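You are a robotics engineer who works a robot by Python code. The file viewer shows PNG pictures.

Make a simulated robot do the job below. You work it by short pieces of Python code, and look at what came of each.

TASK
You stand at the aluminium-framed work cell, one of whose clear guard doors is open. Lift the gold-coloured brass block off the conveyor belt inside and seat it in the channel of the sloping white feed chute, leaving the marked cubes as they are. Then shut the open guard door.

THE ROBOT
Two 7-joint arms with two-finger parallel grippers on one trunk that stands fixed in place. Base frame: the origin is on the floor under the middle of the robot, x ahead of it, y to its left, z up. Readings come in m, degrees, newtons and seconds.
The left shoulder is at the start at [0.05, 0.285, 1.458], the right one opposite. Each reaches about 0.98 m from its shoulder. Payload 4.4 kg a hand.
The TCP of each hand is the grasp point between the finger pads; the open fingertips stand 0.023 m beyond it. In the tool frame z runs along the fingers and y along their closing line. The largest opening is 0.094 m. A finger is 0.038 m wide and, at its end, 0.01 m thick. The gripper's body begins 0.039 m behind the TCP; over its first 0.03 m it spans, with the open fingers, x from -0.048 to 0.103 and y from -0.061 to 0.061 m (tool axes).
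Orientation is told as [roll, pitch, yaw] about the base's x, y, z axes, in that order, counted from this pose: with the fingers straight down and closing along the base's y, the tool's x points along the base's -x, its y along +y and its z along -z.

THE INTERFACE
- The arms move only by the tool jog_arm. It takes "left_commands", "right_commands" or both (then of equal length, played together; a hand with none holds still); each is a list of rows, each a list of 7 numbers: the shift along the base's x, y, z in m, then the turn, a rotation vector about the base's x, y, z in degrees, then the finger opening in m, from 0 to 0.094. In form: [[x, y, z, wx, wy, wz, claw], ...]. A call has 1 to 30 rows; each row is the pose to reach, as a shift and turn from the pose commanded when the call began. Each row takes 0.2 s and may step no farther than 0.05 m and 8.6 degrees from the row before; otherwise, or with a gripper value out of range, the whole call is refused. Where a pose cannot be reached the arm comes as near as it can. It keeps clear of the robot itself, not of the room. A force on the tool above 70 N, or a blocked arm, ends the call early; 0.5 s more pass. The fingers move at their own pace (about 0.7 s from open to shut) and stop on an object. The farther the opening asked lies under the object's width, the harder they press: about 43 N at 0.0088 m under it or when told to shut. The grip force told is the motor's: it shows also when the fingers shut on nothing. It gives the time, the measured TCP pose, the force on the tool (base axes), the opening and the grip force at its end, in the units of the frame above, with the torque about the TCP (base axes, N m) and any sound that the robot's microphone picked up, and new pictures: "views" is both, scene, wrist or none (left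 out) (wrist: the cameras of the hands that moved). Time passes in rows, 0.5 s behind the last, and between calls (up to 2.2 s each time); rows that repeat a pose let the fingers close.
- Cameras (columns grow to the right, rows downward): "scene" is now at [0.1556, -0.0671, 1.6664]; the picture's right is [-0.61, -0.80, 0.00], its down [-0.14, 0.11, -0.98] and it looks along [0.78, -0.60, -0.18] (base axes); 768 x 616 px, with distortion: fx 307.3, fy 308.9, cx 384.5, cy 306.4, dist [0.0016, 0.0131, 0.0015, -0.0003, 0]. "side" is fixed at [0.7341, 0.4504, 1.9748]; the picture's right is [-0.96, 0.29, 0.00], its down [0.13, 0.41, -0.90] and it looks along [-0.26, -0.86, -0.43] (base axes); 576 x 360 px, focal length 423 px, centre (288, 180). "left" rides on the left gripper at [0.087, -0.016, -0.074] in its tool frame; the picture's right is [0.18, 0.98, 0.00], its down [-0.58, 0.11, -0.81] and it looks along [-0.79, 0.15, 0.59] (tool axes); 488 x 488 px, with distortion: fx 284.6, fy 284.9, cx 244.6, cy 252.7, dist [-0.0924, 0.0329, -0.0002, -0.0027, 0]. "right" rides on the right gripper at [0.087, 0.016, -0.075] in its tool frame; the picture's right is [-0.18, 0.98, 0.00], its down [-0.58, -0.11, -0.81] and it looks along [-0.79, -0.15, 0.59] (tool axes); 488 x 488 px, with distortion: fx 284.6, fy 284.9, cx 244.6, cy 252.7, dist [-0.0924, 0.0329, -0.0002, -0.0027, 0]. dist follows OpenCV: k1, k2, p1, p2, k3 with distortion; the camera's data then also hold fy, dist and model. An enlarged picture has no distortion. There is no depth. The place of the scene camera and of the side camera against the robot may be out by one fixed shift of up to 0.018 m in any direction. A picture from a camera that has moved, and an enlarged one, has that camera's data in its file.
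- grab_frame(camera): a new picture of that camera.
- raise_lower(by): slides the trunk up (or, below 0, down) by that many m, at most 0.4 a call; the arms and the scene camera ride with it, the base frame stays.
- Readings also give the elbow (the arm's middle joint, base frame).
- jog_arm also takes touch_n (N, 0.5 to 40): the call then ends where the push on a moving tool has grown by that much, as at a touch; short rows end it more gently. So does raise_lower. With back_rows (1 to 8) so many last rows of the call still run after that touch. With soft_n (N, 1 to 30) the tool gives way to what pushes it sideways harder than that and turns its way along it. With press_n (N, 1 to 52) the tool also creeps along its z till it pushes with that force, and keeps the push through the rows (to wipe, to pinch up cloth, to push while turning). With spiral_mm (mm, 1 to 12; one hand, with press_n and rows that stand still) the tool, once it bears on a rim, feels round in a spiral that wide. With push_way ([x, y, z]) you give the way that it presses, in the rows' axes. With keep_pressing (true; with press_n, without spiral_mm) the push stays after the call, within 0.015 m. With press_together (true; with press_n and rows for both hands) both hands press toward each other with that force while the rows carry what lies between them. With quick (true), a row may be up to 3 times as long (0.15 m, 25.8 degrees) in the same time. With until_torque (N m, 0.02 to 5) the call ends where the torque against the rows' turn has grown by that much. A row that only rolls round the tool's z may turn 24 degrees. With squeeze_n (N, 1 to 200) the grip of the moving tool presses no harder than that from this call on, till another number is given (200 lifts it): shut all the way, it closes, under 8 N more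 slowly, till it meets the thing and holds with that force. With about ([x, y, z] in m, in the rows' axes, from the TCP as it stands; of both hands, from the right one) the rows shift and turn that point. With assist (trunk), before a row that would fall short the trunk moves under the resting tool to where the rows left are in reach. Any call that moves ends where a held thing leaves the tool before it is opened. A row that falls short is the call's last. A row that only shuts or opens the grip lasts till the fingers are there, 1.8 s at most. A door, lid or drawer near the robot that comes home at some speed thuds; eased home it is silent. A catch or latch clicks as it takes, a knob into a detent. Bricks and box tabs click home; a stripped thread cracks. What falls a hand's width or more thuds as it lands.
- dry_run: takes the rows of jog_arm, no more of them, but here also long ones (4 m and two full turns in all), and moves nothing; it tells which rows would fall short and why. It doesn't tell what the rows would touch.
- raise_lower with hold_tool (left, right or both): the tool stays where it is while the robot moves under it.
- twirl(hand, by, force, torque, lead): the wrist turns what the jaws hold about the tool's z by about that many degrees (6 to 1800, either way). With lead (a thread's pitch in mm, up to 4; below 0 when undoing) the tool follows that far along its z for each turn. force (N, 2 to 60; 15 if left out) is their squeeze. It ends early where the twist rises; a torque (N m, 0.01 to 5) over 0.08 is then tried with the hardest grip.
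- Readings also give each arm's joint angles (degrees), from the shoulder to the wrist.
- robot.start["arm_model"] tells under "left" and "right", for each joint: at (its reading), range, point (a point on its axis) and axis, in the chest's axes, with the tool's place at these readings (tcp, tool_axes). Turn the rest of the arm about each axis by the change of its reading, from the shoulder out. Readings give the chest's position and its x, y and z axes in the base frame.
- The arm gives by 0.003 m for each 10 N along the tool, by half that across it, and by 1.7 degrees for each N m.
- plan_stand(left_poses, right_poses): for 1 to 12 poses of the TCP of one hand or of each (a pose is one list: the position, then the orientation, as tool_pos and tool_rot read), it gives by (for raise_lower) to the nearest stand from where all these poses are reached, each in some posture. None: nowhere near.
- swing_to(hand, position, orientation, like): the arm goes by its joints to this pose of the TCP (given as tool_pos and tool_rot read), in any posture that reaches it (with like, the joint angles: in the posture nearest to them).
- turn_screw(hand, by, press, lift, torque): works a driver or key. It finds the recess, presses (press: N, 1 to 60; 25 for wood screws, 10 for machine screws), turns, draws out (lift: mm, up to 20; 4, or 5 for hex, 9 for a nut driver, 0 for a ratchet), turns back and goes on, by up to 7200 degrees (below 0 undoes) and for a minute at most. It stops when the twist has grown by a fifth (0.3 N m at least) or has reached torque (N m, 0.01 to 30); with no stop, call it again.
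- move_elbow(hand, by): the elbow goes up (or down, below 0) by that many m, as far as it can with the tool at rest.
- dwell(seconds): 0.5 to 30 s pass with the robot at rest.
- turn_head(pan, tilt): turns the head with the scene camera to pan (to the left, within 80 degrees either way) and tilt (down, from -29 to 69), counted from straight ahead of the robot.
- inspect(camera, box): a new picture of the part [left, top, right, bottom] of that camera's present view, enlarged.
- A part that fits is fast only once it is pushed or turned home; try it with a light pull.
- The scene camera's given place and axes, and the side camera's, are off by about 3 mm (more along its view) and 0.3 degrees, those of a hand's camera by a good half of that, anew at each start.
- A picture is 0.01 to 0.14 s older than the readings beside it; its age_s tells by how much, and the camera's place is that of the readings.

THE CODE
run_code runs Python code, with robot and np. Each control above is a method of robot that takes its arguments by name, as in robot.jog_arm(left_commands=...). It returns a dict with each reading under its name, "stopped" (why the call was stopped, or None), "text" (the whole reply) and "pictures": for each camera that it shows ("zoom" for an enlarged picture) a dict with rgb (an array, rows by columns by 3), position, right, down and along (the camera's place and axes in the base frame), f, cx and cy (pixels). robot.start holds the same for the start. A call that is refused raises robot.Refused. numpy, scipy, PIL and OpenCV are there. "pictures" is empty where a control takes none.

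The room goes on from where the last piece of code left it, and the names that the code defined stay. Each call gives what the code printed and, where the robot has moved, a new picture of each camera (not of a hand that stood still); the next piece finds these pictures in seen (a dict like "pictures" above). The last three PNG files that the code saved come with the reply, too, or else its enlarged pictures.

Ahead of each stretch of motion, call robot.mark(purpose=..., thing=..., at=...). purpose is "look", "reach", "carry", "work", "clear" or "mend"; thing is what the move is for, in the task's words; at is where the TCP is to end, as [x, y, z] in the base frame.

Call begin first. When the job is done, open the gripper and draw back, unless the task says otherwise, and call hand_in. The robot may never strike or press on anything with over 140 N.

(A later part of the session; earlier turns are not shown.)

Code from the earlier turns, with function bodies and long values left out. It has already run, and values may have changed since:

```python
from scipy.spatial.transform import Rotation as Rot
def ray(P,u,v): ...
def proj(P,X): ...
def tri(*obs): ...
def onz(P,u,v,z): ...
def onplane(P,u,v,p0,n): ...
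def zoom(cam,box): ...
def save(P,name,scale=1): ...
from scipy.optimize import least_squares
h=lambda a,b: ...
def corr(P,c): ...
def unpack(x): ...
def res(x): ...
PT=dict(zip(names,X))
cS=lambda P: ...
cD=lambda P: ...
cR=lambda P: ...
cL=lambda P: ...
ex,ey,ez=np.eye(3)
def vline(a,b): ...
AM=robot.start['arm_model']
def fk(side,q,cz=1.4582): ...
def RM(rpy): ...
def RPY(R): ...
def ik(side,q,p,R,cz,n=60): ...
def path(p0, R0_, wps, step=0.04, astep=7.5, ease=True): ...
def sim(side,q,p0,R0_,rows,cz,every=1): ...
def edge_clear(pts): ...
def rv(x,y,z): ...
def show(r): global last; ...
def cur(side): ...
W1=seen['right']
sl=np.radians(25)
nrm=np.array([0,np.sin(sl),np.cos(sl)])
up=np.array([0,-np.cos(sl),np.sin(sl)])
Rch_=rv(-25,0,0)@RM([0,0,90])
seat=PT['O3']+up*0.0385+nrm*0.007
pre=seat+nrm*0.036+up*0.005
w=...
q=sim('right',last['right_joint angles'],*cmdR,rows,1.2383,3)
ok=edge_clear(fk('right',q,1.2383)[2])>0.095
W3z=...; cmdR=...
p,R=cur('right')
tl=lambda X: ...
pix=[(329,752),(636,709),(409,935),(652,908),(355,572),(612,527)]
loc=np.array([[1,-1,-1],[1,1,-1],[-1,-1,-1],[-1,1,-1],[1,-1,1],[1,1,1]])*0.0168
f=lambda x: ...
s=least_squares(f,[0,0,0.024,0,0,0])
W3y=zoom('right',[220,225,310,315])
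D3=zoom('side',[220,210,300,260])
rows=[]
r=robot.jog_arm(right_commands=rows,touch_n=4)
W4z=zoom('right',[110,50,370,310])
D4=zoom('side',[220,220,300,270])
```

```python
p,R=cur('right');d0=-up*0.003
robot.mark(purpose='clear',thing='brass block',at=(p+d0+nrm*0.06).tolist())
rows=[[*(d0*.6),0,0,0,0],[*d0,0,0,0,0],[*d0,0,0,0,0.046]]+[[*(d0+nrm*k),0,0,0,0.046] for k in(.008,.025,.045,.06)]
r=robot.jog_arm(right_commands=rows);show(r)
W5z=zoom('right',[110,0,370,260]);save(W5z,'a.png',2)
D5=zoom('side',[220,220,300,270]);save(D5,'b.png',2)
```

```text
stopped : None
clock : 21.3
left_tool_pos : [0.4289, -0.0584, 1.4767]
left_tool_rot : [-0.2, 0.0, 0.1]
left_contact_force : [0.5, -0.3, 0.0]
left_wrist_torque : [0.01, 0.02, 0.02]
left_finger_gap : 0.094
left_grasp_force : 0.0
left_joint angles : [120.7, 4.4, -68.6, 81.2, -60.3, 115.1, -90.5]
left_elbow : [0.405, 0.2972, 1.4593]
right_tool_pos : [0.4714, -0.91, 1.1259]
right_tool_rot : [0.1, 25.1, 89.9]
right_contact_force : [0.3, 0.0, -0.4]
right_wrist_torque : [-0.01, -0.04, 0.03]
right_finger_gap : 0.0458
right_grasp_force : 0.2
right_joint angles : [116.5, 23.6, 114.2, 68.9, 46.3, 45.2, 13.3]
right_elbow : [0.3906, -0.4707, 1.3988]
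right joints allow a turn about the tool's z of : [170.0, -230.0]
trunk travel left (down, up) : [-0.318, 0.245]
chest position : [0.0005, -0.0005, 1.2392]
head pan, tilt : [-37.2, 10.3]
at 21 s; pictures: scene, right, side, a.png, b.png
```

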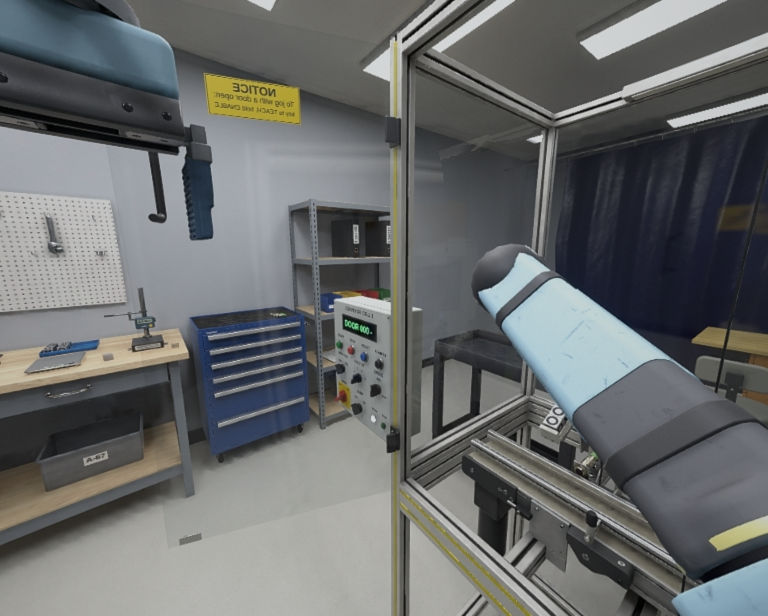

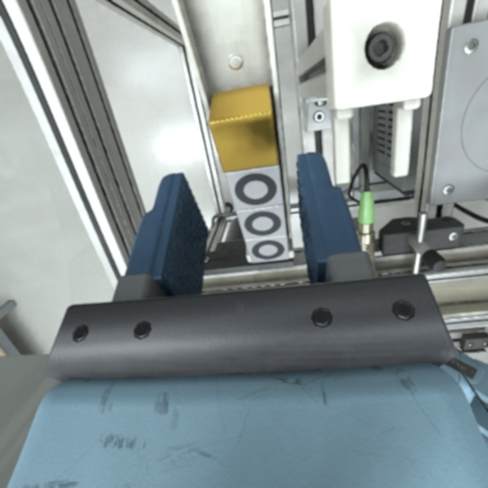

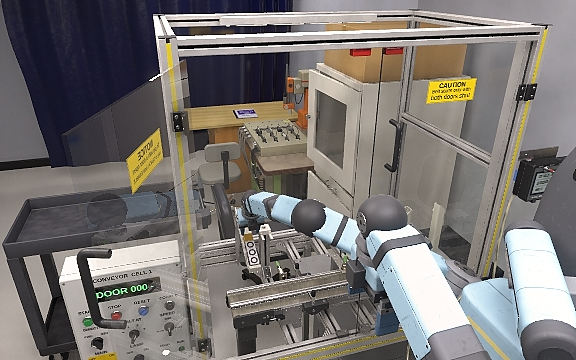

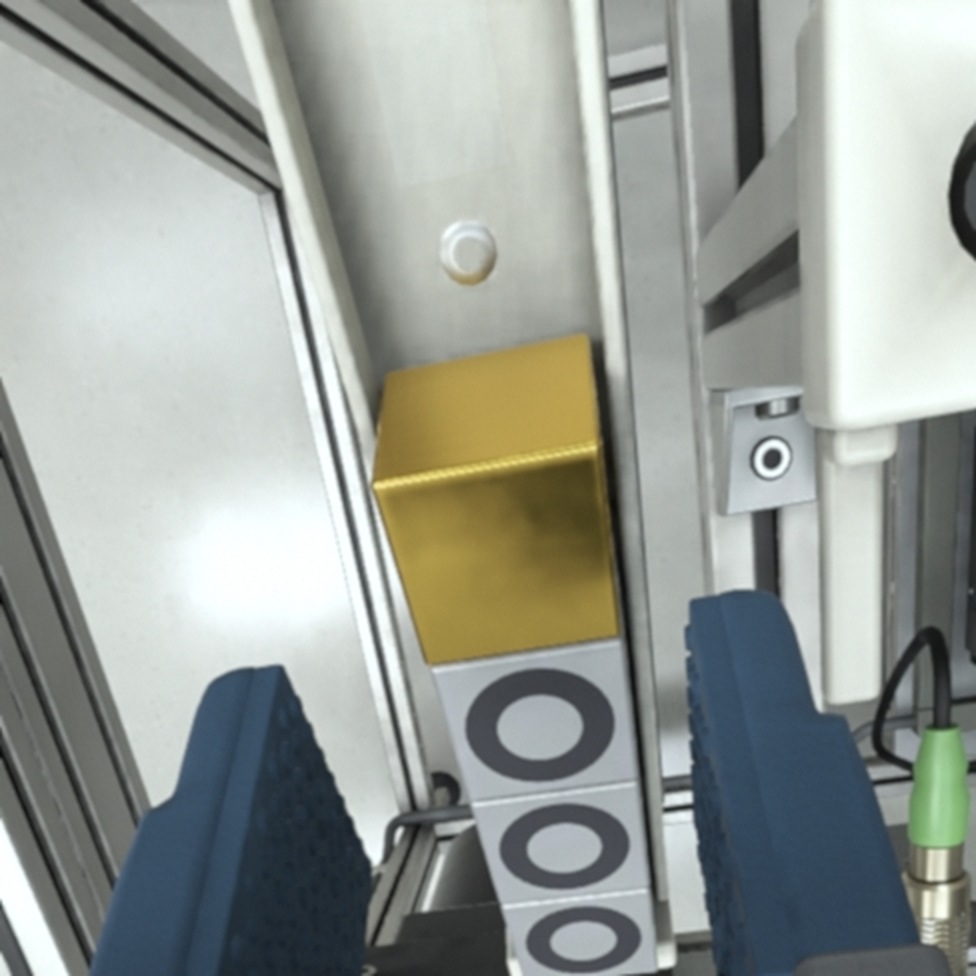

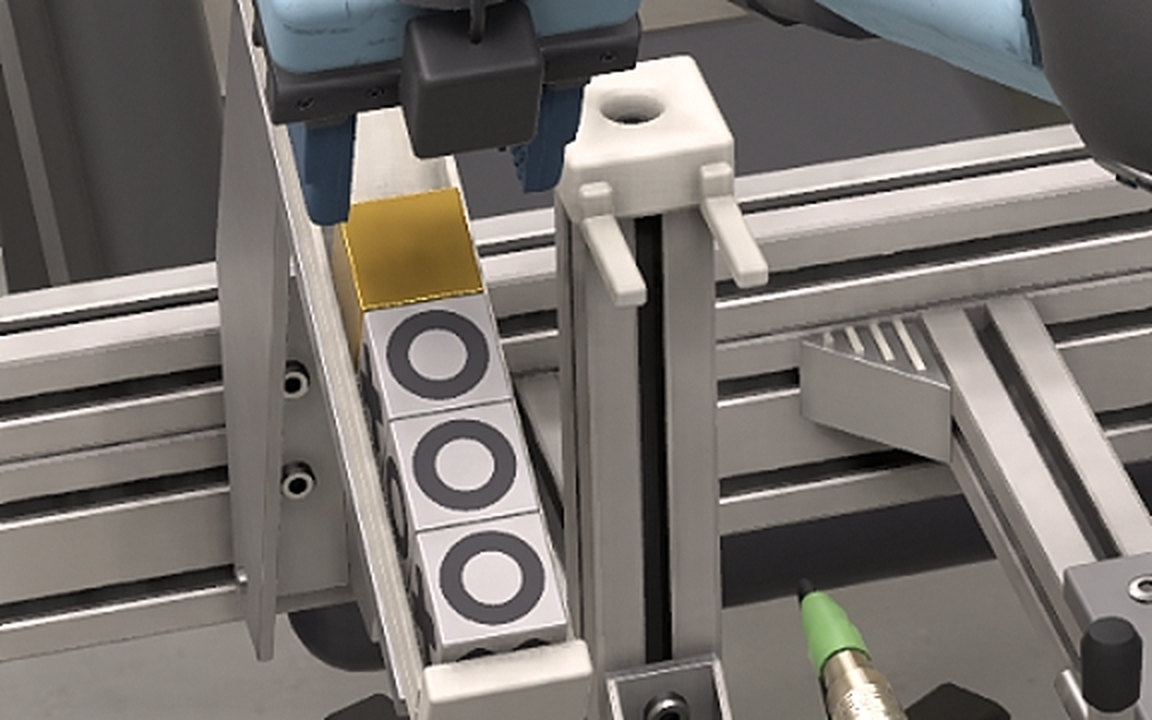

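```python
CZ=1.2385;H=np.array([0.6855,-0.5118,0])
HP=np.array([[x,y,z] for x in(-.019,.019) for y in(-.04,.04) for z in(.023,)]+[[x,y,z] for x in(-.048,.105) for y in(-.061,.061) for z in(-.039,-.10)])
def spheres(side,q,cz=CZ):
    P,R,pts,_=fk(side,q,cz);S=[]
    for a,b,r_ in((1,3,.065),(3,5,.055)):
        for t in np.linspace(0,1,12):S.append(np.r_[pts[a]*(1-t)+pts[b]*t,r_])
    for x in HP:S.append(np.r_[P+R@x,0])
    return np.array(S)
def boxd(S,lo,hi):return (np.linalg.norm(np.maximum(0,np.maximum(np.array(lo)-S[:,:3],S[:,:3]-np.array(hi))),axis=1)-S[:,3]).min()
def dframe(th):th=np.radians(th);return np.array([np.cos(th),np.sin(th),0]),np.array([np.sin(th),-np.cos(th),0])
def doord(S,th):
    t,m=dframe(th);L=np.c_[(S[:,:3]-H)@t,(S[:,:3]-H)@m,S[:,2],S[:,3]];return boxd(L,[0,-.016,.825],[.495,-.008,1.825])
def clear(S,th=69.8):
    return {k:round(float(v),3) for k,v in dict(shut=boxd(S,[-.4,-.53,.8],[.19,-.515,1.83]),side=boxd(S,[.675,-1.1,0],[.73,-.5,1.87]),sill=boxd(S,[-.4,-.56,0],[.7,-.52,.87]),conv=boxd(S,[-.3,-.85,0],[.6,-.6,1.0]),chute=boxd(S,[.37,-1.1,0],[.5,-.9,1.08]),door=doord(S,th),sweep=min(doord(S,a) for a in range(70,181,3))).items()}
q0=np.array(last['right_joint angles'])
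def jsim(side,qa,qb,n=8):
    for t in np.linspace(0,1,n+1):
        q=np.array(qa)*(1-t)+np.array(qb)*t;P,R,pts,_=fk(side,q,CZ)
        print(np.round(P,2),'z',np.round(R[:,2],2),'elb',np.round(pts[3],2),'wr',np.round(pts[5],2),clear(spheres(side,q)))
def look(az,el,roll=0):
    # fingers toward azimuth/elevation, camera on top
    a,e=np.radians([az,el]);z=np.array([np.cos(e)*np.cos(a),np.cos(e)*np.sin(a),np.sin(e)])
    x=np.array([-np.sin(e)*np.cos(a),-np.sin(e)*np.sin(a),np.cos(e)]);return np.c_[x,np.cross(z,x),z]@rv(0,0,roll)
print(np.round(look(-90,-65)-Rch_,3))
for nm,P,R in[('push',[0.31,-0.497,0.92],look(-60,0)),('push2',[0.33,-0.497,0.92],look(-70,10)),('park',[0.36,-0.25,0.68],look(-20,-20)),('park2',[0.30,-0.2,0.66],look(-20,-50))]:
    q,e=ik('right',[-10,5,0,100,0,0,0],np.array(P),R,CZ,200);print(nm,np.round(q),e,np.round(fk('right',q,CZ)[2][3],2),clear(spheres('right',q)))
    print(robot.plan_stand(right_poses=[[*P,*RPY(R)]])['text'])
jsim('right',q0,[20,10,30,115,40,60,20])
Wb=zoom('right',[400,300,488,388]);save(W1,'a.png',2)
```

```text
[[ 0.  0.  0.]
 [ 0. -0.  0.]
 [ 0.  0.  0.]]
push [ -34.    3.   11.  132.  -75.  -55. -101.] 5.540429416642081e-06 [-0.17 -0.31  0.88] {'shut': 0.052, 'side': 0.319, 'sill': 0.026, 'conv': 0.063, 'chute': 0.372, 'door': 0.314, 'sweep': -0.055}
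solution.py:74: UserWarning: Gimbal lock detected. Setting third angle to zero since it is not possible to uniquely determine all angles.
by: 0.0
push2 [-25.  -8.  15. 124.  83.  52.  87.] 6.333506956175102e-07 [-0.11 -0.23  0.85] {'shut': 0.077, 'side': 0.299, 'sill': 0.03, 'conv': 0.065, 'chute': 0.371, 'door': 0.294, 'sweep': -0.055}
by: 0.0
park [-24.  19. -31. 104. -74. -52. -85.] 2.34620050748602e-06 [-0.1  -0.41  0.87] {'shut': 0.037, 'side': 0.364, 'sill': 0.042, 'conv': 0.122, 'chute': 0.594, 'door': 0.377, 'sweep': 0.012}
by: -0.2
park2 [ -1.  37. -66. 112. -28. -79. -84.] 2.293882398012535e-06 [ 0.05 -0.52  0.89] {'shut': -0.065, 'side': 0.41, 'sill': -0.045, 'conv': 0.015, 'chute': 0.431, 'door': 0.404, 'sweep': 0.021}
by: -0.1
[ 0.47 -0.91  1.13] z [-0.   -0.42 -0.91] elb [ 0.39 -0.47  1.4 ] wr [ 0.47 -0.84  1.27] {'shut': 0.072, 'side': 0.142, 'sill': 0.372, 'conv': 0.109, 'chute': 0.017, 'door': 0.21, 'sweep': -0.065}
[ 0.37 -0.93  1.11] z [-0.34 -0.48 -0.81] elb [ 0.42 -0.46  1.33] wr [ 0.42 -0.85  1.24] {'shut': 0.084, 'side': 0.192, 'sill': 0.369, 'conv': 0.098, 'chute': 0.0, 'door': 0.188, 'sweep': -0.065}
[ 0.28 -0.93  1.13] z [-0.61 -0.52 -0.6 ] elb [ 0.44 -0.45  1.25] wr [ 0.38 -0.84  1.23] {'shut': 0.093, 'side': 0.179, 'sill': 0.321, 'conv': 0.103, 'chute': 0.026, 'door': 0.176, 'sweep': -0.065}
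[ 0.24 -0.91  1.19] z [-0.78 -0.53 -0.32] elb [ 0.44 -0.44  1.18] wr [ 0.37 -0.83  1.24] {'shut': 0.099, 'side': 0.181, 'sill': 0.251, 'conv': 0.132, 'chute': 0.085, 'door': 0.179, 'sweep': -0.065}
[ 0.23 -0.88  1.25] z [-0.85 -0.52 -0.02] elb [ 0.42 -0.42  1.1 ] wr [ 0.37 -0.79  1.25] {'shut': 0.102, 'side': 0.2, 'sill': 0.182, 'conv': 0.103, 'chute': 0.122, 'door': 0.198, 'sweep': -0.065}
[ 0.26 -0.82  1.29] z [-0.83 -0.5   0.26] elb [ 0.39 -0.41  1.02] wr [ 0.39 -0.74  1.25] {'shut': 0.103, 'side': 0.229, 'sill': 0.123, 'conv': 0.071, 'chute': 0.158, 'door': 0.226, 'sweep': -0.064}
[ 0.3  -0.75  1.31] z [-0.73 -0.47  0.5 ] elb [ 0.34 -0.4   0.96] wr [ 0.42 -0.68  1.23] {'shut': 0.1, 'side': 0.201, 'sill': 0.085, 'conv': 0.056, 'chute': 0.195, 'door': 0.233, 'sweep': -0.065}
[ 0.35 -0.67  1.3 ] z [-0.59 -0.44  0.68] elb [ 0.28 -0.38  0.9 ] wr [ 0.44 -0.6   1.19] {'shut': 0.092, 'side': 0.175, 'sill': 0.073, 'conv': 0.059, 'chute': 0.239, 'door': 0.194, 'sweep': -0.065}
[ 0.38 -0.59  1.27] z [-0.43 -0.42  0.8 ] elb [ 0.21 -0.37  0.86] wr [ 0.45 -0.52  1.14] {'shut': 0.079, 'side': 0.146, 'sill': 0.072, 'conv': 0.079, 'chute': 0.287, 'door': 0.165, 'sweep': -0.057}
at 21 s; pictures: scene, side, a.png
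```

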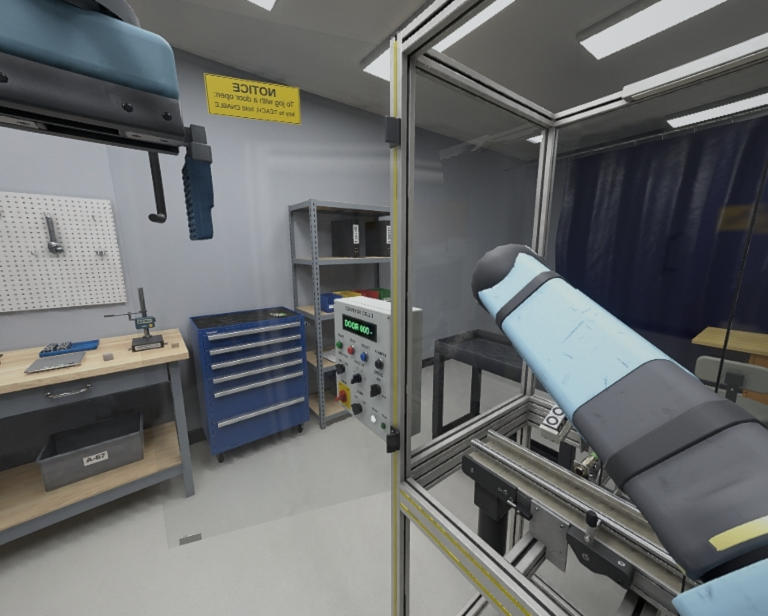

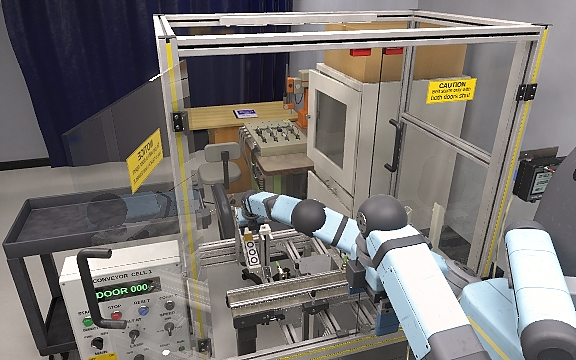

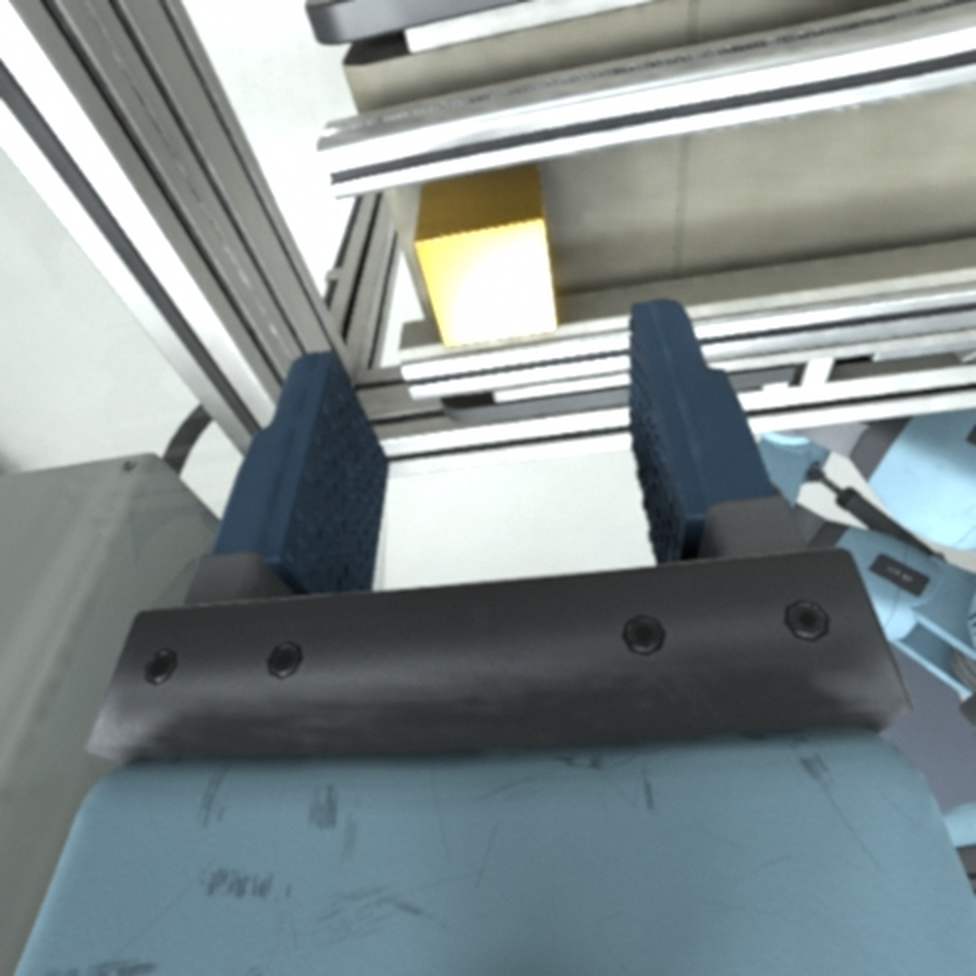

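```python
import warnings;warnings.filterwarnings('ignore')
def ike(side,q,P,R,elb,cz=CZ):
    rg=np.array(AM[side]['range'])
    def f(q):
        p_,R_,pts,_=fk(side,q,cz);return np.r_[(p_-P)*100,Rot.from_matrix(R@R_.T).as_rotvec()*30,(pts[3]-elb)*1]
    s=least_squares(f,np.clip(q,rg[:,0]+1,rg[:,1]-1),bounds=(rg[:,0],rg[:,1]));return s.x,np.linalg.norm(s.fun[:6])
pR,RR=cur('right')
rowsE=path(pR,RR,[([0.485,-0.85,1.155],look(-90,-65),0.03,0.046),([0.52,-0.66,1.15],look(-85,-62),0.0)])
q1=sim('right',q0,pR,RR,rowsE,CZ,4)
for P,R,el in[([0.33,-0.05,0.76],look(-50,-55),[0.04,-0.28,0.82]),([0.33,-0.05,0.76],look(-20,-55),[0.02,-0.28,0.82]),([0.32,-0.06,0.80],look(-50,-45),[0.06,-0.29,0.82])]:
    q2,e=ike('right',[5,0,-45,100,140,95,10],np.array(P),R,np.array(el));print(np.round(q2),e)
    print(robot.plan_stand(right_poses=[[*P,*RPY(R)]])['text'])
    jsim('right',q1,q2,6)
    rows=path(np.array(P),R,[([0.33,-0.2,0.88],look(-70,-25),0),([0.32,-0.33,0.96],look(-80,-5),0),([0.31,-0.497,0.97],look(-85,0),0)])
    sim('right',q2,np.array(P),R,rows,CZ,4)
```

```text
0 [ 0.474 -0.899  1.133] [117.  22. 114.  70.  46.  45.  13.] e0.000 elb [ 0.39 -0.46  1.41] wr [ 0.47 -0.83  1.28] edge 0.147
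4 [ 0.5   -0.774  1.155] [122.   5. 116.  88.  48.  42.  14.] e0.000 elb [ 0.41 -0.34  1.45] wr [ 0.5 -0.7  1.3] edge 0.210
8 [ 0.52 -0.66  1.15] [124.  -9. 120. 101.  50.  36.  15.] e0.000 elb [ 0.4  -0.24  1.46] wr [ 0.51 -0.58  1.29] edge 0.252
[ -4.   3. -53. 109. 142. 108.  92.] 0.00016566787214222992
by: 0.0
[ 0.52 -0.66  1.15] z [ 0.04 -0.47 -0.88] elb [ 0.4  -0.24  1.46] wr [ 0.51 -0.58  1.29] {'shut': 0.166, 'side': 0.088, 'sill': 0.267, 'conv': 0.121, 'chute': 0.217, 'door': 0.114, 'sweep': -0.062}
[ 0.41 -0.75  1.19] z [-0.21 -0.62 -0.76] elb [ 0.46 -0.25  1.33] wr [ 0.45 -0.65  1.31] {'shut': 0.166, 'side': 0.168, 'sill': 0.333, 'conv': 0.157, 'chute': 0.149, 'door': 0.164, 'sweep': -0.065}
[ 0.41 -0.75  1.28] z [-0.26 -0.81 -0.52] elb [ 0.47 -0.27  1.18] wr [ 0.45 -0.62  1.37] {'shut': 0.166, 'side': 0.163, 'sill': 0.336, 'conv': 0.241, 'chute': 0.222, 'door': 0.158, 'sweep': -0.065}
[ 0.51 -0.65  1.32] z [-0.07 -0.96 -0.26] elb [ 0.42 -0.27  1.04] wr [ 0.52 -0.5   1.36] {'shut': 0.166, 'side': 0.077, 'sill': 0.234, 'conv': 0.235, 'chute': 0.304, 'door': 0.091, 'sweep': -0.065}
[ 0.62 -0.47  1.2 ] z [ 0.3  -0.93 -0.19] elb [ 0.33 -0.28  0.92] wr [ 0.58 -0.31  1.23] {'shut': 0.166, 'side': 0.024, 'sill': 0.18, 'conv': 0.196, 'chute': 0.425, 'door': 0.008, 'sweep': -0.065}
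[ 0.59 -0.24  0.97] z [ 0.55 -0.71 -0.45] elb [ 0.19 -0.28  0.84] wr [ 0.5  -0.13  1.04] {'shut': 0.165, 'side': 0.241, 'sill': 0.17, 'conv': 0.25, 'chute': 0.576, 'door': 0.122, 'sweep': -0.055}
[ 0.33 -0.05  0.76] z [ 0.37 -0.44 -0.82] elb [ 0.03 -0.29  0.82] wr [0.27 0.02 0.89] {'shut': 0.159, 'side': 0.504, 'sill': 0.164, 'conv': 0.244, 'chute': 0.63, 'door': 0.392, 'sweep': 0.025}
0 [ 0.33  -0.06   0.769] [ -4.   4. -53. 110. 140. 110.  93.] e0.000 elb [ 0.03 -0.3   0.82] wr [0.27 0.02 0.9 ] edge 0.274
4 [ 0.33  -0.173  0.861] [-11.   3. -42. 120. 109. 115.  80.] e0.000 elb [-0.01 -0.29  0.82] wr [ 0.28 -0.04  0.94] edge 0.274
8 [ 0.322 -0.303  0.953] [-12.  12. -32. 130.  91. 115.  67.] e0.000 elb [-0.02 -0.36  0.83] wr [ 0.29 -0.15  0.97] edge 0.249
12 [ 0.312 -0.454  0.969] [-18.  26. -12. 133. 104. 111.  72.] e0.000 elb [-0.05 -0.46  0.87] wr [ 0.3  -0.29  0.97] edge 0.157
14 [ 0.31  -0.497  0.97 ] [-21.  29.  -6. 132. 110. 108.  75.] e0.000 elb [-0.07 -0.49  0.89] wr [ 0.3  -0.34  0.97] edge 0.130
[-10.   7. -50. 115. 144.  89.  66.] 0.000610958223398022
by: 0.0
[ 0.52 -0.66  1.15] z [ 0.04 -0.47 -0.88] elb [ 0.4  -0.24  1.46] wr [ 0.51 -0.58  1.29] {'shut': 0.166, 'side': 0.088, 'sill': 0.267, 'conv': 0.121, 'chute': 0.217, 'door': 0.114, 'sweep': -0.062}
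[ 0.4  -0.76  1.18] z [-0.23 -0.64 -0.73] elb [ 0.46 -0.26  1.32] wr [ 0.44 -0.66  1.3 ] {'shut': 0.166, 'side': 0.173, 'sill': 0.33, 'conv': 0.152, 'chute': 0.139, 'door': 0.169, 'sweep': -0.065}
[ 0.39 -0.77  1.28] z [-0.3  -0.85 -0.43] elb [ 0.46 -0.28  1.17] wr [ 0.43 -0.63  1.35] {'shut': 0.166, 'side': 0.174, 'sill': 0.319, 'conv': 0.238, 'chute': 0.211, 'door': 0.17, 'sweep': -0.065}
[ 0.49 -0.67  1.32] z [-0.08 -0.99 -0.09] elb [ 0.41 -0.29  1.02] wr [ 0.5  -0.51  1.34] {'shut': 0.164, 'side': 0.102, 'sill': 0.211, 'conv': 0.212, 'chute': 0.295, 'door': 0.113, 'sweep': -0.065}
[ 0.61 -0.49  1.22] z [ 0.38 -0.92  0.01] elb [ 0.3 -0.3  0.9] wr [ 0.55 -0.34  1.22] {'shut': 0.157, 'side': 0.015, 'sill': 0.159, 'conv': 0.199, 'chute': 0.401, 'door': 0.013, 'sweep': -0.065}
[ 0.59 -0.26  0.97] z [ 0.73 -0.61 -0.31] elb [ 0.16 -0.31  0.83] wr [ 0.47 -0.16  1.02] {'shut': 0.142, 'side': 0.213, 'sill': 0.147, 'conv': 0.227, 'chute': 0.565, 'door': 0.12, 'sweep': -0.055}
[ 0.33 -0.05  0.76] z [ 0.54 -0.2  -0.82] elb [-0.01 -0.32  0.82] wr [ 0.24 -0.02  0.89] {'shut': 0.131, 'side': 0.481, 'sill': 0.136, 'conv': 0.216, 'chute': 0.629, 'door': 0.413, 'sweep': 0.007}
0 [ 0.33  -0.053  0.764] [-11.   6. -50. 115. 142.  90.  68.] e0.000 elb [-0.01 -0.31  0.82] wr [ 0.24 -0.02  0.89] edge 0.274
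4 [ 0.33  -0.107  0.812] [-12.   2. -47. 117. 122. 105.  79.] e0.000 elb [-0.02 -0.29  0.82] wr [ 0.25 -0.01  0.92] edge 0.274
8 [ 0.33  -0.192  0.874] [-12.   3. -41. 122. 105. 114.  78.] e0.000 elb [-0.02 -0.3   0.82] wr [ 0.28 -0.06  0.95] edge 0.274
12 [ 0.321 -0.313  0.956] [-12.  13. -31. 130.  91. 114.  67.] e0.000 elb [-0.02 -0.37  0.83] wr [ 0.29 -0.16  0.97] edge 0.245
16 [ 0.312 -0.456  0.969] [-19.  26. -12. 133. 105. 110.  72.] e0.000 elb [-0.05 -0.46  0.87] wr [ 0.3  -0.29  0.97] edge 0.157
18 [ 0.31  -0.497  0.97 ] [-21.  29.  -6. 132. 110. 108.  75.] e0.000 elb [-0.07 -0.48  0.89] wr [ 0.3  -0.34  0.97] edge 0.131
[ -2.   5. -58. 112. 133. 115.  91.] 0.00021104989876838745
by: 0.0
[ 0.52 -0.66  1.15] z [ 0.04 -0.47 -0.88] elb [ 0.4  -0.24  1.46] wr [ 0.51 -0.58  1.29] {'shut': 0.166, 'side': 0.088, 'sill': 0.267, 'conv': 0.121, 'chute': 0.217, 'door': 0.114, 'sweep': -0.062}
[ 0.4  -0.75  1.2 ] z [-0.24 -0.61 -0.76] elb [ 0.46 -0.26  1.33] wr [ 0.44 -0.66  1.32] {'shut': 0.166, 'side': 0.173, 'sill': 0.341, 'conv': 0.165, 'chute': 0.154, 'door': 0.169, 'sweep': -0.065}
[ 0.39 -0.75  1.3 ] z [-0.32 -0.79 -0.52] elb [ 0.47 -0.27  1.19] wr [ 0.44 -0.62  1.39] {'shut': 0.166, 'side': 0.17, 'sill': 0.338, 'conv': 0.259, 'chute': 0.24, 'door': 0.166, 'sweep': -0.065}
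[ 0.49 -0.64  1.34] z [-0.15 -0.96 -0.25] elb [ 0.42 -0.28  1.05] wr [ 0.51 -0.48  1.38] {'shut': 0.166, 'side': 0.095, 'sill': 0.233, 'conv': 0.243, 'chute': 0.333, 'door': 0.103, 'sweep': -0.065}
[ 0.6  -0.45  1.24] z [ 0.22 -0.97 -0.13] elb [ 0.33 -0.29  0.93] wr [ 0.56 -0.3   1.26] {'shut': 0.164, 'side': 0.045, 'sill': 0.174, 'conv': 0.232, 'chute': 0.446, 'door': 0.037, 'sweep': -0.065}
[ 0.57 -0.23  1.01] z [ 0.52 -0.78 -0.34] elb [ 0.2  -0.3   0.85] wr [ 0.48 -0.11  1.06] {'shut': 0.155, 'side': 0.259, 'sill': 0.16, 'conv': 0.24, 'chute': 0.562, 'door': 0.146, 'sweep': -0.055}
[ 0.32 -0.06  0.8 ] z [ 0.45 -0.54 -0.71] elb [ 0.05 -0.3   0.82] wr [0.25 0.03 0.91] {'shut': 0.145, 'side': 0.521, 'sill': 0.15, 'conv': 0.23, 'chute': 0.613, 'door': 0.412, 'sweep': 0.042}
0 [ 0.322 -0.071  0.806] [ -4.   5. -56. 113. 130. 115.  89.] e0.000 elb [ 0.03 -0.3   0.82] wr [0.25 0.02 0.92] edge 0.268
4 [ 0.33  -0.189  0.874] [-11.   4. -41. 121. 106. 115.  78.] e0.000 elb [-0.02 -0.3   0.82] wr [ 0.28 -0.05  0.95] edge 0.274
8 [ 0.321 -0.314  0.956] [-12.  13. -31. 130.  91. 114.  67.] e0.000 elb [-0.02 -0.37  0.83] wr [ 0.29 -0.16  0.97] edge 0.245
12 [ 0.312 -0.456  0.969] [-19.  26. -12. 133. 105. 110.  72.] e0.000 elb [-0.05 -0.46  0.87] wr [ 0.3  -0.29  0.97] edge 0.157
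14 [ 0.31  -0.497  0.97 ] [-21.  29.  -6. 132. 110. 108.  75.] e0.000 elb [-0.07 -0.48  0.89] wr [ 0.3  -0.34  0.97] edge 0.131
at 21 s; pictures: scene, side
```

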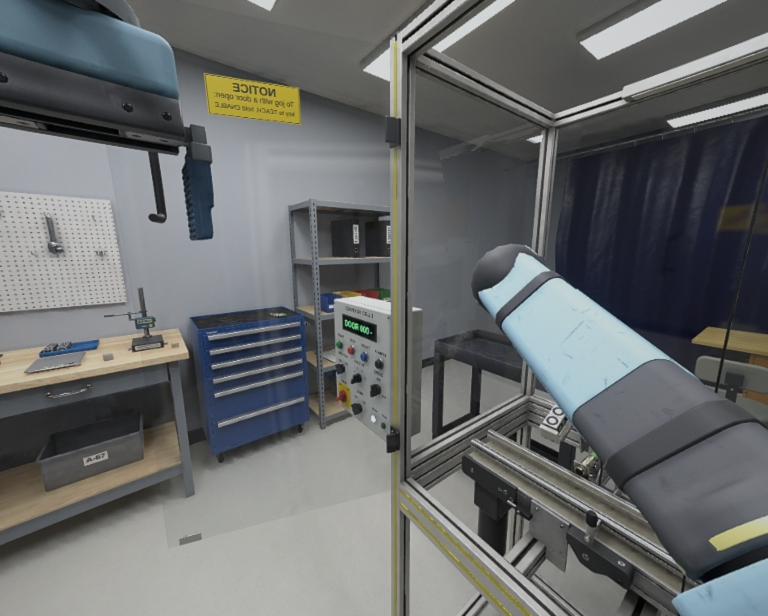

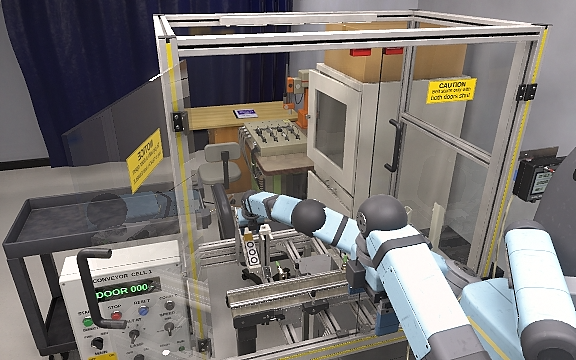

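```python
def drop(side,q,dz,cz=CZ):
    P,R,pts,_=fk(side,q,cz);z1=pts[3][2]+dz
    for _ in range(400):
        P_,R_,pts,axs=fk(side,q,cz)
        if pts[3][2]<=z1:break
        J=np.r_[np.cross(axs,P_-pts).T,axs.T];n=np.linalg.svd(J)[2][-1]
        if fk(side,q+n,cz)[2][3][2]>pts[3][2]:n=-n
        q,_=ik(side,q+1.5*n,P,R,cz)
    return q
def sim2(side,q,p0,R0_,rows,cz=CZ,every=3,th=69.8):
    for i,r in enumerate(rows):
        p=p0+r[:3];R=rv(*r[3:6])@R0_
        q,e=ik(side,q,p,R,cz);pts=fk(side,q,cz)[2]
        if i%every==0 or i==len(rows)-1:print(i,np.round(p,2),np.round(q).astype(int),'e%.3f'%e,'E',np.round(pts[3],2),'W',np.round(pts[5],2),list(clear(spheres(side,q,cz),th).values()))
    return q
print('shut side sill conv chute door sweep')
wE=[([0.485,-0.85,1.15],look(-88,-65),0.04,0.046),([0.52,-0.70,1.12],look(-75,-65),0.03)]
rowsE=path(pR,RR,wE);q1=sim2('right',q0,pR,RR,rowsE,every=4)
q1=drop('right',q1,-0.42);print(np.round(q1),fk('right',q1,CZ)[2][3],clear(spheres('right',q1)))
wP=[([0.51,-0.52,1.06],look(-55,-55),0.0,0.03),([0.47,-0.30,0.92],look(-35,-45),0),([0.40,-0.02,0.75],look(-15,-40),0)]
rowsP=path(np.array(wE[-1][0]),wE[-1][1],wP);q2=sim2('right',q1,np.array(wE[-1][0]),wE[-1][1],rowsP)
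wQ=[([0.39,-0.16,0.85],look(-30,-25),0),([0.36,-0.33,0.93],look(-50,-10),0),([0.34,-0.497,0.93],look(-60,0),0)]
rowsQ=path(np.array(wP[-1][0]),wP[-1][1],wQ);q3=sim2('right',q2,np.array(wP[-1][0]),wP[-1][1],rowsQ)
```

```text
shut side sill conv chute door sweep
0 [ 0.47 -0.9   1.13] [117  22 114  71  46  45  13] e0.000 E [ 0.39 -0.46  1.41] W [ 0.47 -0.83  1.28] [0.078, 0.14, 0.372, 0.112, 0.025, 0.206, -0.065]
4 [ 0.5  -0.77  1.15] [124   7 119  89  48  39   7] e0.000 E [ 0.4  -0.35  1.46] W [ 0.49 -0.7   1.29] [0.135, 0.102, 0.318, 0.117, 0.109, 0.167, -0.065]
7 [ 0.52 -0.7   1.12] [126   1 126  97  50  31   1] e0.000 E [ 0.4  -0.31  1.48] W [ 0.5  -0.63  1.27] [0.154, 0.076, 0.253, 0.091, 0.161, 0.145, -0.065]
[ 63.  -0.  57.  97. 120.  98.  -5.] [ 0.4289 -0.3008  1.0569] {'shut': 0.16, 'side': 0.076, 'sill': 0.22, 'conv': 0.091, 'chute': 0.161, 'door': 0.137, 'sweep': -0.065}
0 [ 0.52 -0.69  1.12] [ 62  -2  56  99 121  98  -6] e0.000 E [ 0.43 -0.29  1.05] W [ 0.5  -0.62  1.26] [0.164, 0.075, 0.222, 0.088, 0.169, 0.137, -0.065]
3 [ 0.52 -0.58  1.09] [ 53 -15  52 114 126  94 -13] e0.000 E [ 0.38 -0.19  1.  ] W [ 0.47 -0.51  1.22] [0.166, 0.074, 0.186, 0.056, 0.245, 0.117, -0.064]
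6 [ 0.51 -0.48  1.04] [ 34 -23  37 125 136  93  -8] e0.000 E [ 0.28 -0.13  0.92] W [ 0.44 -0.4   1.17] [0.166, 0.085, 0.14, 0.08, 0.34, 0.082, -0.055]
9 [ 0.49 -0.38  0.98] [ 10 -23  17 130 144  87   5] e0.000 E [ 0.14 -0.13  0.86] W [ 0.41 -0.31  1.1 ] [0.166, 0.169, 0.132, 0.158, 0.439, 0.144, -0.055]
12 [ 0.47 -0.28  0.91] [ -7 -23   1 129 142  74  15] e0.000 E [ 0.02 -0.12  0.85] W [ 0.37 -0.22  1.02] [0.166, 0.247, 0.19, 0.24, 0.54, 0.209, -0.055]
15 [ 0.44 -0.19  0.85] [-18 -23 -11 123 135  62  25] e0.000 E [-0.05 -0.12  0.87] W [ 0.34 -0.13  0.96] [0.166, 0.326, 0.274, 0.321, 0.641, 0.275, -0.034]
18 [ 0.42 -0.09  0.79] [-24 -23 -20 113 125  52  36] e0.000 E [-0.09 -0.11  0.88] W [ 0.3  -0.05  0.9 ] [0.166, 0.418, 0.306, 0.323, 0.647, 0.341, 0.0]
21 [ 0.4  -0.02  0.75] [-26 -23 -25 104 117  48  45] e0.000 E [-0.1  -0.11  0.88] W [0.28 0.01 0.85] [0.166, 0.484, 0.308, 0.323, 0.647, 0.379, 0.004]
0 [ 0.4  -0.03  0.76] [-26 -23 -25 106 116  48  46] e0.000 E [-0.1  -0.11  0.89] W [0.28 0.   0.86] [0.166, 0.477, 0.307, 0.323, 0.647, 0.379, 0.001]
3 [ 0.39 -0.11  0.82] [-29 -20 -23 117 110  47  50] e0.000 E [-0.13 -0.13  0.89] W [ 0.27 -0.05  0.9 ] [0.166, 0.434, 0.299, 0.32, 0.647, 0.363, 0.0]
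6 [ 0.38 -0.21  0.88] [-31 -18 -18 127 104  48  55] e0.000 E [-0.14 -0.15  0.89] W [ 0.26 -0.12  0.94] [0.166, 0.381, 0.264, 0.316, 0.643, 0.335, 0.0]
9 [ 0.36 -0.31  0.93] [-30 -16  -9 134 100  50  60] e0.000 E [-0.13 -0.16  0.88] W [ 0.26 -0.19  0.96] [0.166, 0.33, 0.173, 0.244, 0.545, 0.314, -0.015]
12 [ 0.35 -0.42  0.93] [-28 -10   5 133 102  48  67] e0.000 E [-0.13 -0.21  0.86] W [ 0.26 -0.28  0.94] [0.126, 0.292, 0.073, 0.139, 0.441, 0.29, -0.055]
15 [ 0.34 -0.5   0.93] [-27  -5  15 131 106  46  71] e0.000 E [-0.12 -0.25  0.86] W [ 0.26 -0.36  0.93] [0.081, 0.289, 0.029, 0.063, 0.367, 0.284, -0.05]
at 21 s; pictures: none, as the robot has not moved
```

```python
zs=np.linspace(-0.03,0.023,54);th_=np.interp(zs,[-.03,-.001,0,.018,.023],[.0165,.0155,.0125,.0105,.008])
FP=np.array([[x,s*t,z] for z,t in zip(zs,th_) for s in(-1,1) for x in(-.018,.018)])
def doorpose(th,R,z,ttip=0.458,gap=0.0):
    t,m=dframe(th);Q=FP@R.T
    t0=ttip-0.023*R[:,2]@t
    ins=(Q@t+t0)<=0.49
    m0=-0.009+gap-(Q[ins]@m).min()
    return H+t*t0+m*m0+ez*z
def Lpose(th,gap=0):
    az=np.interp(th,[69.8,90,120,160],[-71,-78,-92,-112]);el=np.interp(th,[69.8,120,160],[-10,-25,-35])
    R=look(az,el);return doorpose(th,R,np.interp(th,[69.8,160],[1.28,1.26]),gap=gap),R
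pL,RL=cur('left');qL=np.array(last['left_joint angles'])
ph,Rh=Lpose(69.8,0.016);ppre=ph-Rh[:,2]*0.07;print(ph,ppre)
wL=[([0.62,-0.0,1.38],Rot.from_rotvec(0.6*Rot.from_matrix(Rh@RL.T).as_rotvec()).as_matrix()@RL,0.03,0.094),(ppre,Rh,0)]
rowsL=path(pL,RL,wL);q=sim2('left',qL,pL,RL,rowsL)
rowsH=path(ppre,Rh,[(ph,Rh,0)]);q=sim2('left',q,ppre,Rh,rowsH)
rowsD=path(ph,Rh,[(*Lpose(a),0) for a in np.linspace(72,160,16)]);q=sim2('left',q,ph,Rh,rowsD,every=2)
def rel(p0,R0_,P,R,g=0):return [*(np.array(P)-p0),*Rot.from_matrix(R@R0_.T).as_rotvec(degrees=True),g]
test=rowsL[2::3]+[rel(pL,RL,ppre,Rh),rel(pL,RL,ph,Rh)]+[rel(pL,RL,*Lpose(a)) for a in np.arange(75,171,5)]
print(len(test),robot.dry_run(left_commands=test)['text'])
```

```text
[ 0.887  -0.0792  1.28  ] [ 0.8646 -0.0141  1.2922]
0 [ 0.43 -0.05  1.47] [120   5 -68  82 -60 114 -89] e0.000 E [0.41 0.31 1.45] W [ 0.43 -0.05  1.64] [0.421, 0.432, 0.721, 0.677, 0.886, 0.312, -0.024]
3 [ 0.47 -0.03  1.45] [114  12 -67  84 -57 104 -78] e0.000 E [0.43 0.36 1.41] W [0.49 0.01 1.61] [0.457, 0.457, 0.723, 0.684, 0.898, 0.278, 0.0]
6 [ 0.52 -0.01  1.42] [107  18 -66  85 -57  92 -69] e0.000 E [0.44 0.4  1.36] W [0.55 0.07 1.56] [0.52, 0.462, 0.719, 0.687, 0.908, 0.233, 0.002]
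9 [ 0.59 -0.    1.39] [ 99  22 -66  82 -58  79 -62] e0.000 E [0.44 0.42 1.31] W [0.61 0.12 1.5 ] [0.598, 0.455, 0.709, 0.685, 0.919, 0.18, 0.005]
12 [ 0.67 -0.    1.36] [ 93  22 -65  76 -59  65 -56] e0.000 E [0.45 0.42 1.27] W [0.67 0.14 1.44] [0.642, 0.464, 0.684, 0.677, 0.928, 0.126, 0.0]
15 [ 0.78 -0.01  1.32] [ 87  16 -63  61 -58  53 -54] e0.000 E [0.46 0.38 1.23] W [0.75 0.15 1.37] [0.72, 0.461, 0.649, 0.659, 0.928, 0.024, 0.0]
18 [ 0.86 -0.01  1.29] [ 86   6 -60  41 -56  48 -58] e0.000 E [0.47 0.32 1.22] W [0.81 0.14 1.32] [0.736, 0.461, 0.634, 0.659, 0.937, 0.002, 0.001]
0 [ 0.87 -0.02  1.29] [ 86   5 -60  39 -56  48 -59] e0.000 E [0.47 0.3  1.22] W [0.82 0.13 1.32] [0.736, 0.451, 0.626, 0.651, 0.928, 0.0, 0.0]
3 [ 0.89 -0.08  1.28] [ 90  -8 -56  17 -53  52 -69] e0.000 E [0.46 0.21 1.25] W [0.84 0.07 1.31] [0.697, 0.404, 0.585, 0.609, 0.884, 0.004, 0.0]
0 [ 0.87 -0.07  1.28] [ 88  -3 -59  29 -55  49 -63] e0.000 E [0.47 0.25 1.23] W [0.82 0.08 1.31] [0.719, 0.405, 0.585, 0.608, 0.884, 0.016, 0.0]
2 [ 0.81 -0.05  1.28] [ 84  10 -64  55 -59  43 -49] e0.000 E [0.47 0.34 1.21] W [0.77 0.1  1.31] [0.726, 0.415, 0.59, 0.606, 0.883, 0.013, 0.0]
4 [ 0.74 -0.04  1.28] [ 84  19 -69  74 -62  39 -38] e0.000 E [0.45 0.41 1.21] W [0.7  0.12 1.32] [0.681, 0.428, 0.597, 0.603, 0.879, 0.049, 0.0]
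6 [ 0.66 -0.03  1.27] [ 86  26 -73  89 -65  37 -29] e0.000 E [0.44 0.45 1.22] W [0.64 0.12 1.32] [0.627, 0.435, 0.6, 0.599, 0.868, 0.12, 0.001]
8 [ 0.59 -0.04  1.27] [ 89  29 -76 100 -68  36 -22] e0.000 E [0.43 0.47 1.23] W [0.57 0.11 1.33] [0.57, 0.437, 0.594, 0.592, 0.852, 0.183, 0.0]
10 [ 0.52 -0.06  1.27] [ 92  29 -79 109 -72  34 -13] e0.000 E [0.43 0.47 1.26] W [0.51 0.08 1.33] [0.509, 0.425, 0.578, 0.574, 0.83, 0.239, 0.0]
12 [ 0.45 -0.1   1.27] [ 97  25 -82 114 -76  33  -5] e0.000 E [0.44 0.44 1.29] W [0.46 0.05 1.34] [0.445, 0.414, 0.55, 0.542, 0.794, 0.288, 0.0]
14 [ 0.39 -0.15  1.27] [100  18 -84 116 -79  31   2] e0.000 E [0.45 0.39 1.31] W [ 0.41 -0.    1.34] [0.378, 0.403, 0.514, 0.498, 0.745, 0.327, 0.0]
16 [ 0.34 -0.2   1.26] [103   8 -85 113 -81  31   7] e0.000 E [0.46 0.33 1.34] W [ 0.37 -0.06  1.35] [0.31, 0.389, 0.473, 0.447, 0.688, 0.356, -0.001]
18 [ 0.29 -0.26  1.26] [104  -2 -85 107 -80  33   6] e0.000 E [0.46 0.25 1.34] W [ 0.33 -0.13  1.35] [0.241, 0.383, 0.433, 0.392, 0.625, 0.374, -0.033]
20 [ 0.27 -0.32  1.26] [104 -12 -84  99 -77  36   1] e0.000 E [0.44 0.18 1.34] W [ 0.32 -0.2   1.35] [0.18, 0.383, 0.401, 0.344, 0.57, 0.379, -0.054]
21 [ 0.26 -0.34  1.26] [104 -14 -83  97 -76  37  -1] e0.000 E [0.44 0.17 1.34] W [ 0.31 -0.21  1.35] [0.168, 0.383, 0.396, 0.334, 0.558, 0.377, -0.055]
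28 left hand would fall short: row 26, 27, 28 (row 26: the arm would meet the other arm; short by 0.018 m and 1.0 degrees; no clear posture reaches the last pose from here; with assist the robot looks for a place from which the rows are in reach)
at 21 s; pictures: scene, side
```

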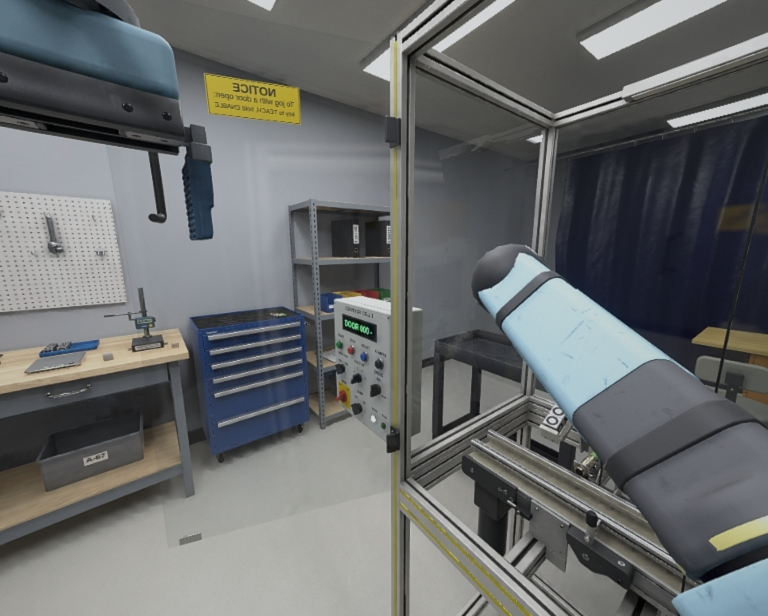

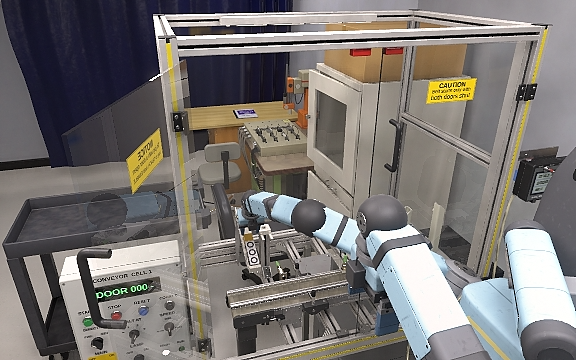

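```python
wE=[([0.485,-0.85,1.15],look(-88,-62),0.046,0.046),([0.52,-0.72,1.125],look(-72,-52),0.046)]
rowsE=path(pR,RR,wE);q1=sim2('right',q0,pR,RR,rowsE,every=4)
q1=drop('right',q1,-0.47);print(np.round(q1),fk('right',q1,CZ)[2][3],clear(spheres('right',q1)))
robot.mark(purpose='clear',thing='brass block',at=wE[-1][0])
r=robot.jog_arm(right_commands=rowsE);print(r['stopped'],r['right_elbow'],r['right_joint angles']);last=r
if r['stopped'] is None:
    r=robot.move_elbow(hand='right',by=round(1.0-r['right_elbow'][2],3));show(r)
```

```text
0 [ 0.47 -0.9   1.13] [117  22 114  71  46  45  13] e0.000 E [ 0.39 -0.46  1.41] W [ 0.47 -0.83  1.28] [0.078, 0.14, 0.372, 0.112, 0.025, 0.205, -0.065]
4 [ 0.5  -0.79  1.15] [123   6 119  90  49  30   6] e0.000 E [ 0.4  -0.35  1.46] W [ 0.49 -0.7   1.28] [0.137, 0.104, 0.325, 0.117, 0.099, 0.168, -0.065]
7 [ 0.52 -0.72  1.12] [129   3 129 100  52  14  -5] e0.000 E [ 0.38 -0.32  1.49] W [ 0.49 -0.63  1.25] [0.149, 0.079, 0.269, 0.095, 0.145, 0.155, -0.065]
[ 57.   1.  53. 100. 128.  90.  -5.] [ 0.407  -0.3113  1.018 ] {'shut': 0.155, 'side': 0.079, 'sill': 0.189, 'conv': 0.095, 'chute': 0.145, 'door': 0.151, 'sweep': -0.065}
None [0.3855, -0.3213, 1.4931] [128.8, 2.7, 129.3, 100.3, 52.1, 13.6, -4.9]
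Traceback (most recent call last):
  File "code26", line 8, in <module>
    r=robot.move_elbow(hand='right',by=round(1.0-r['right_elbow'][2],3));show(r)
Refused: -0.493 is not a number from -0.4 to 0.4
at 24 s; pictures: scene, right, side
```

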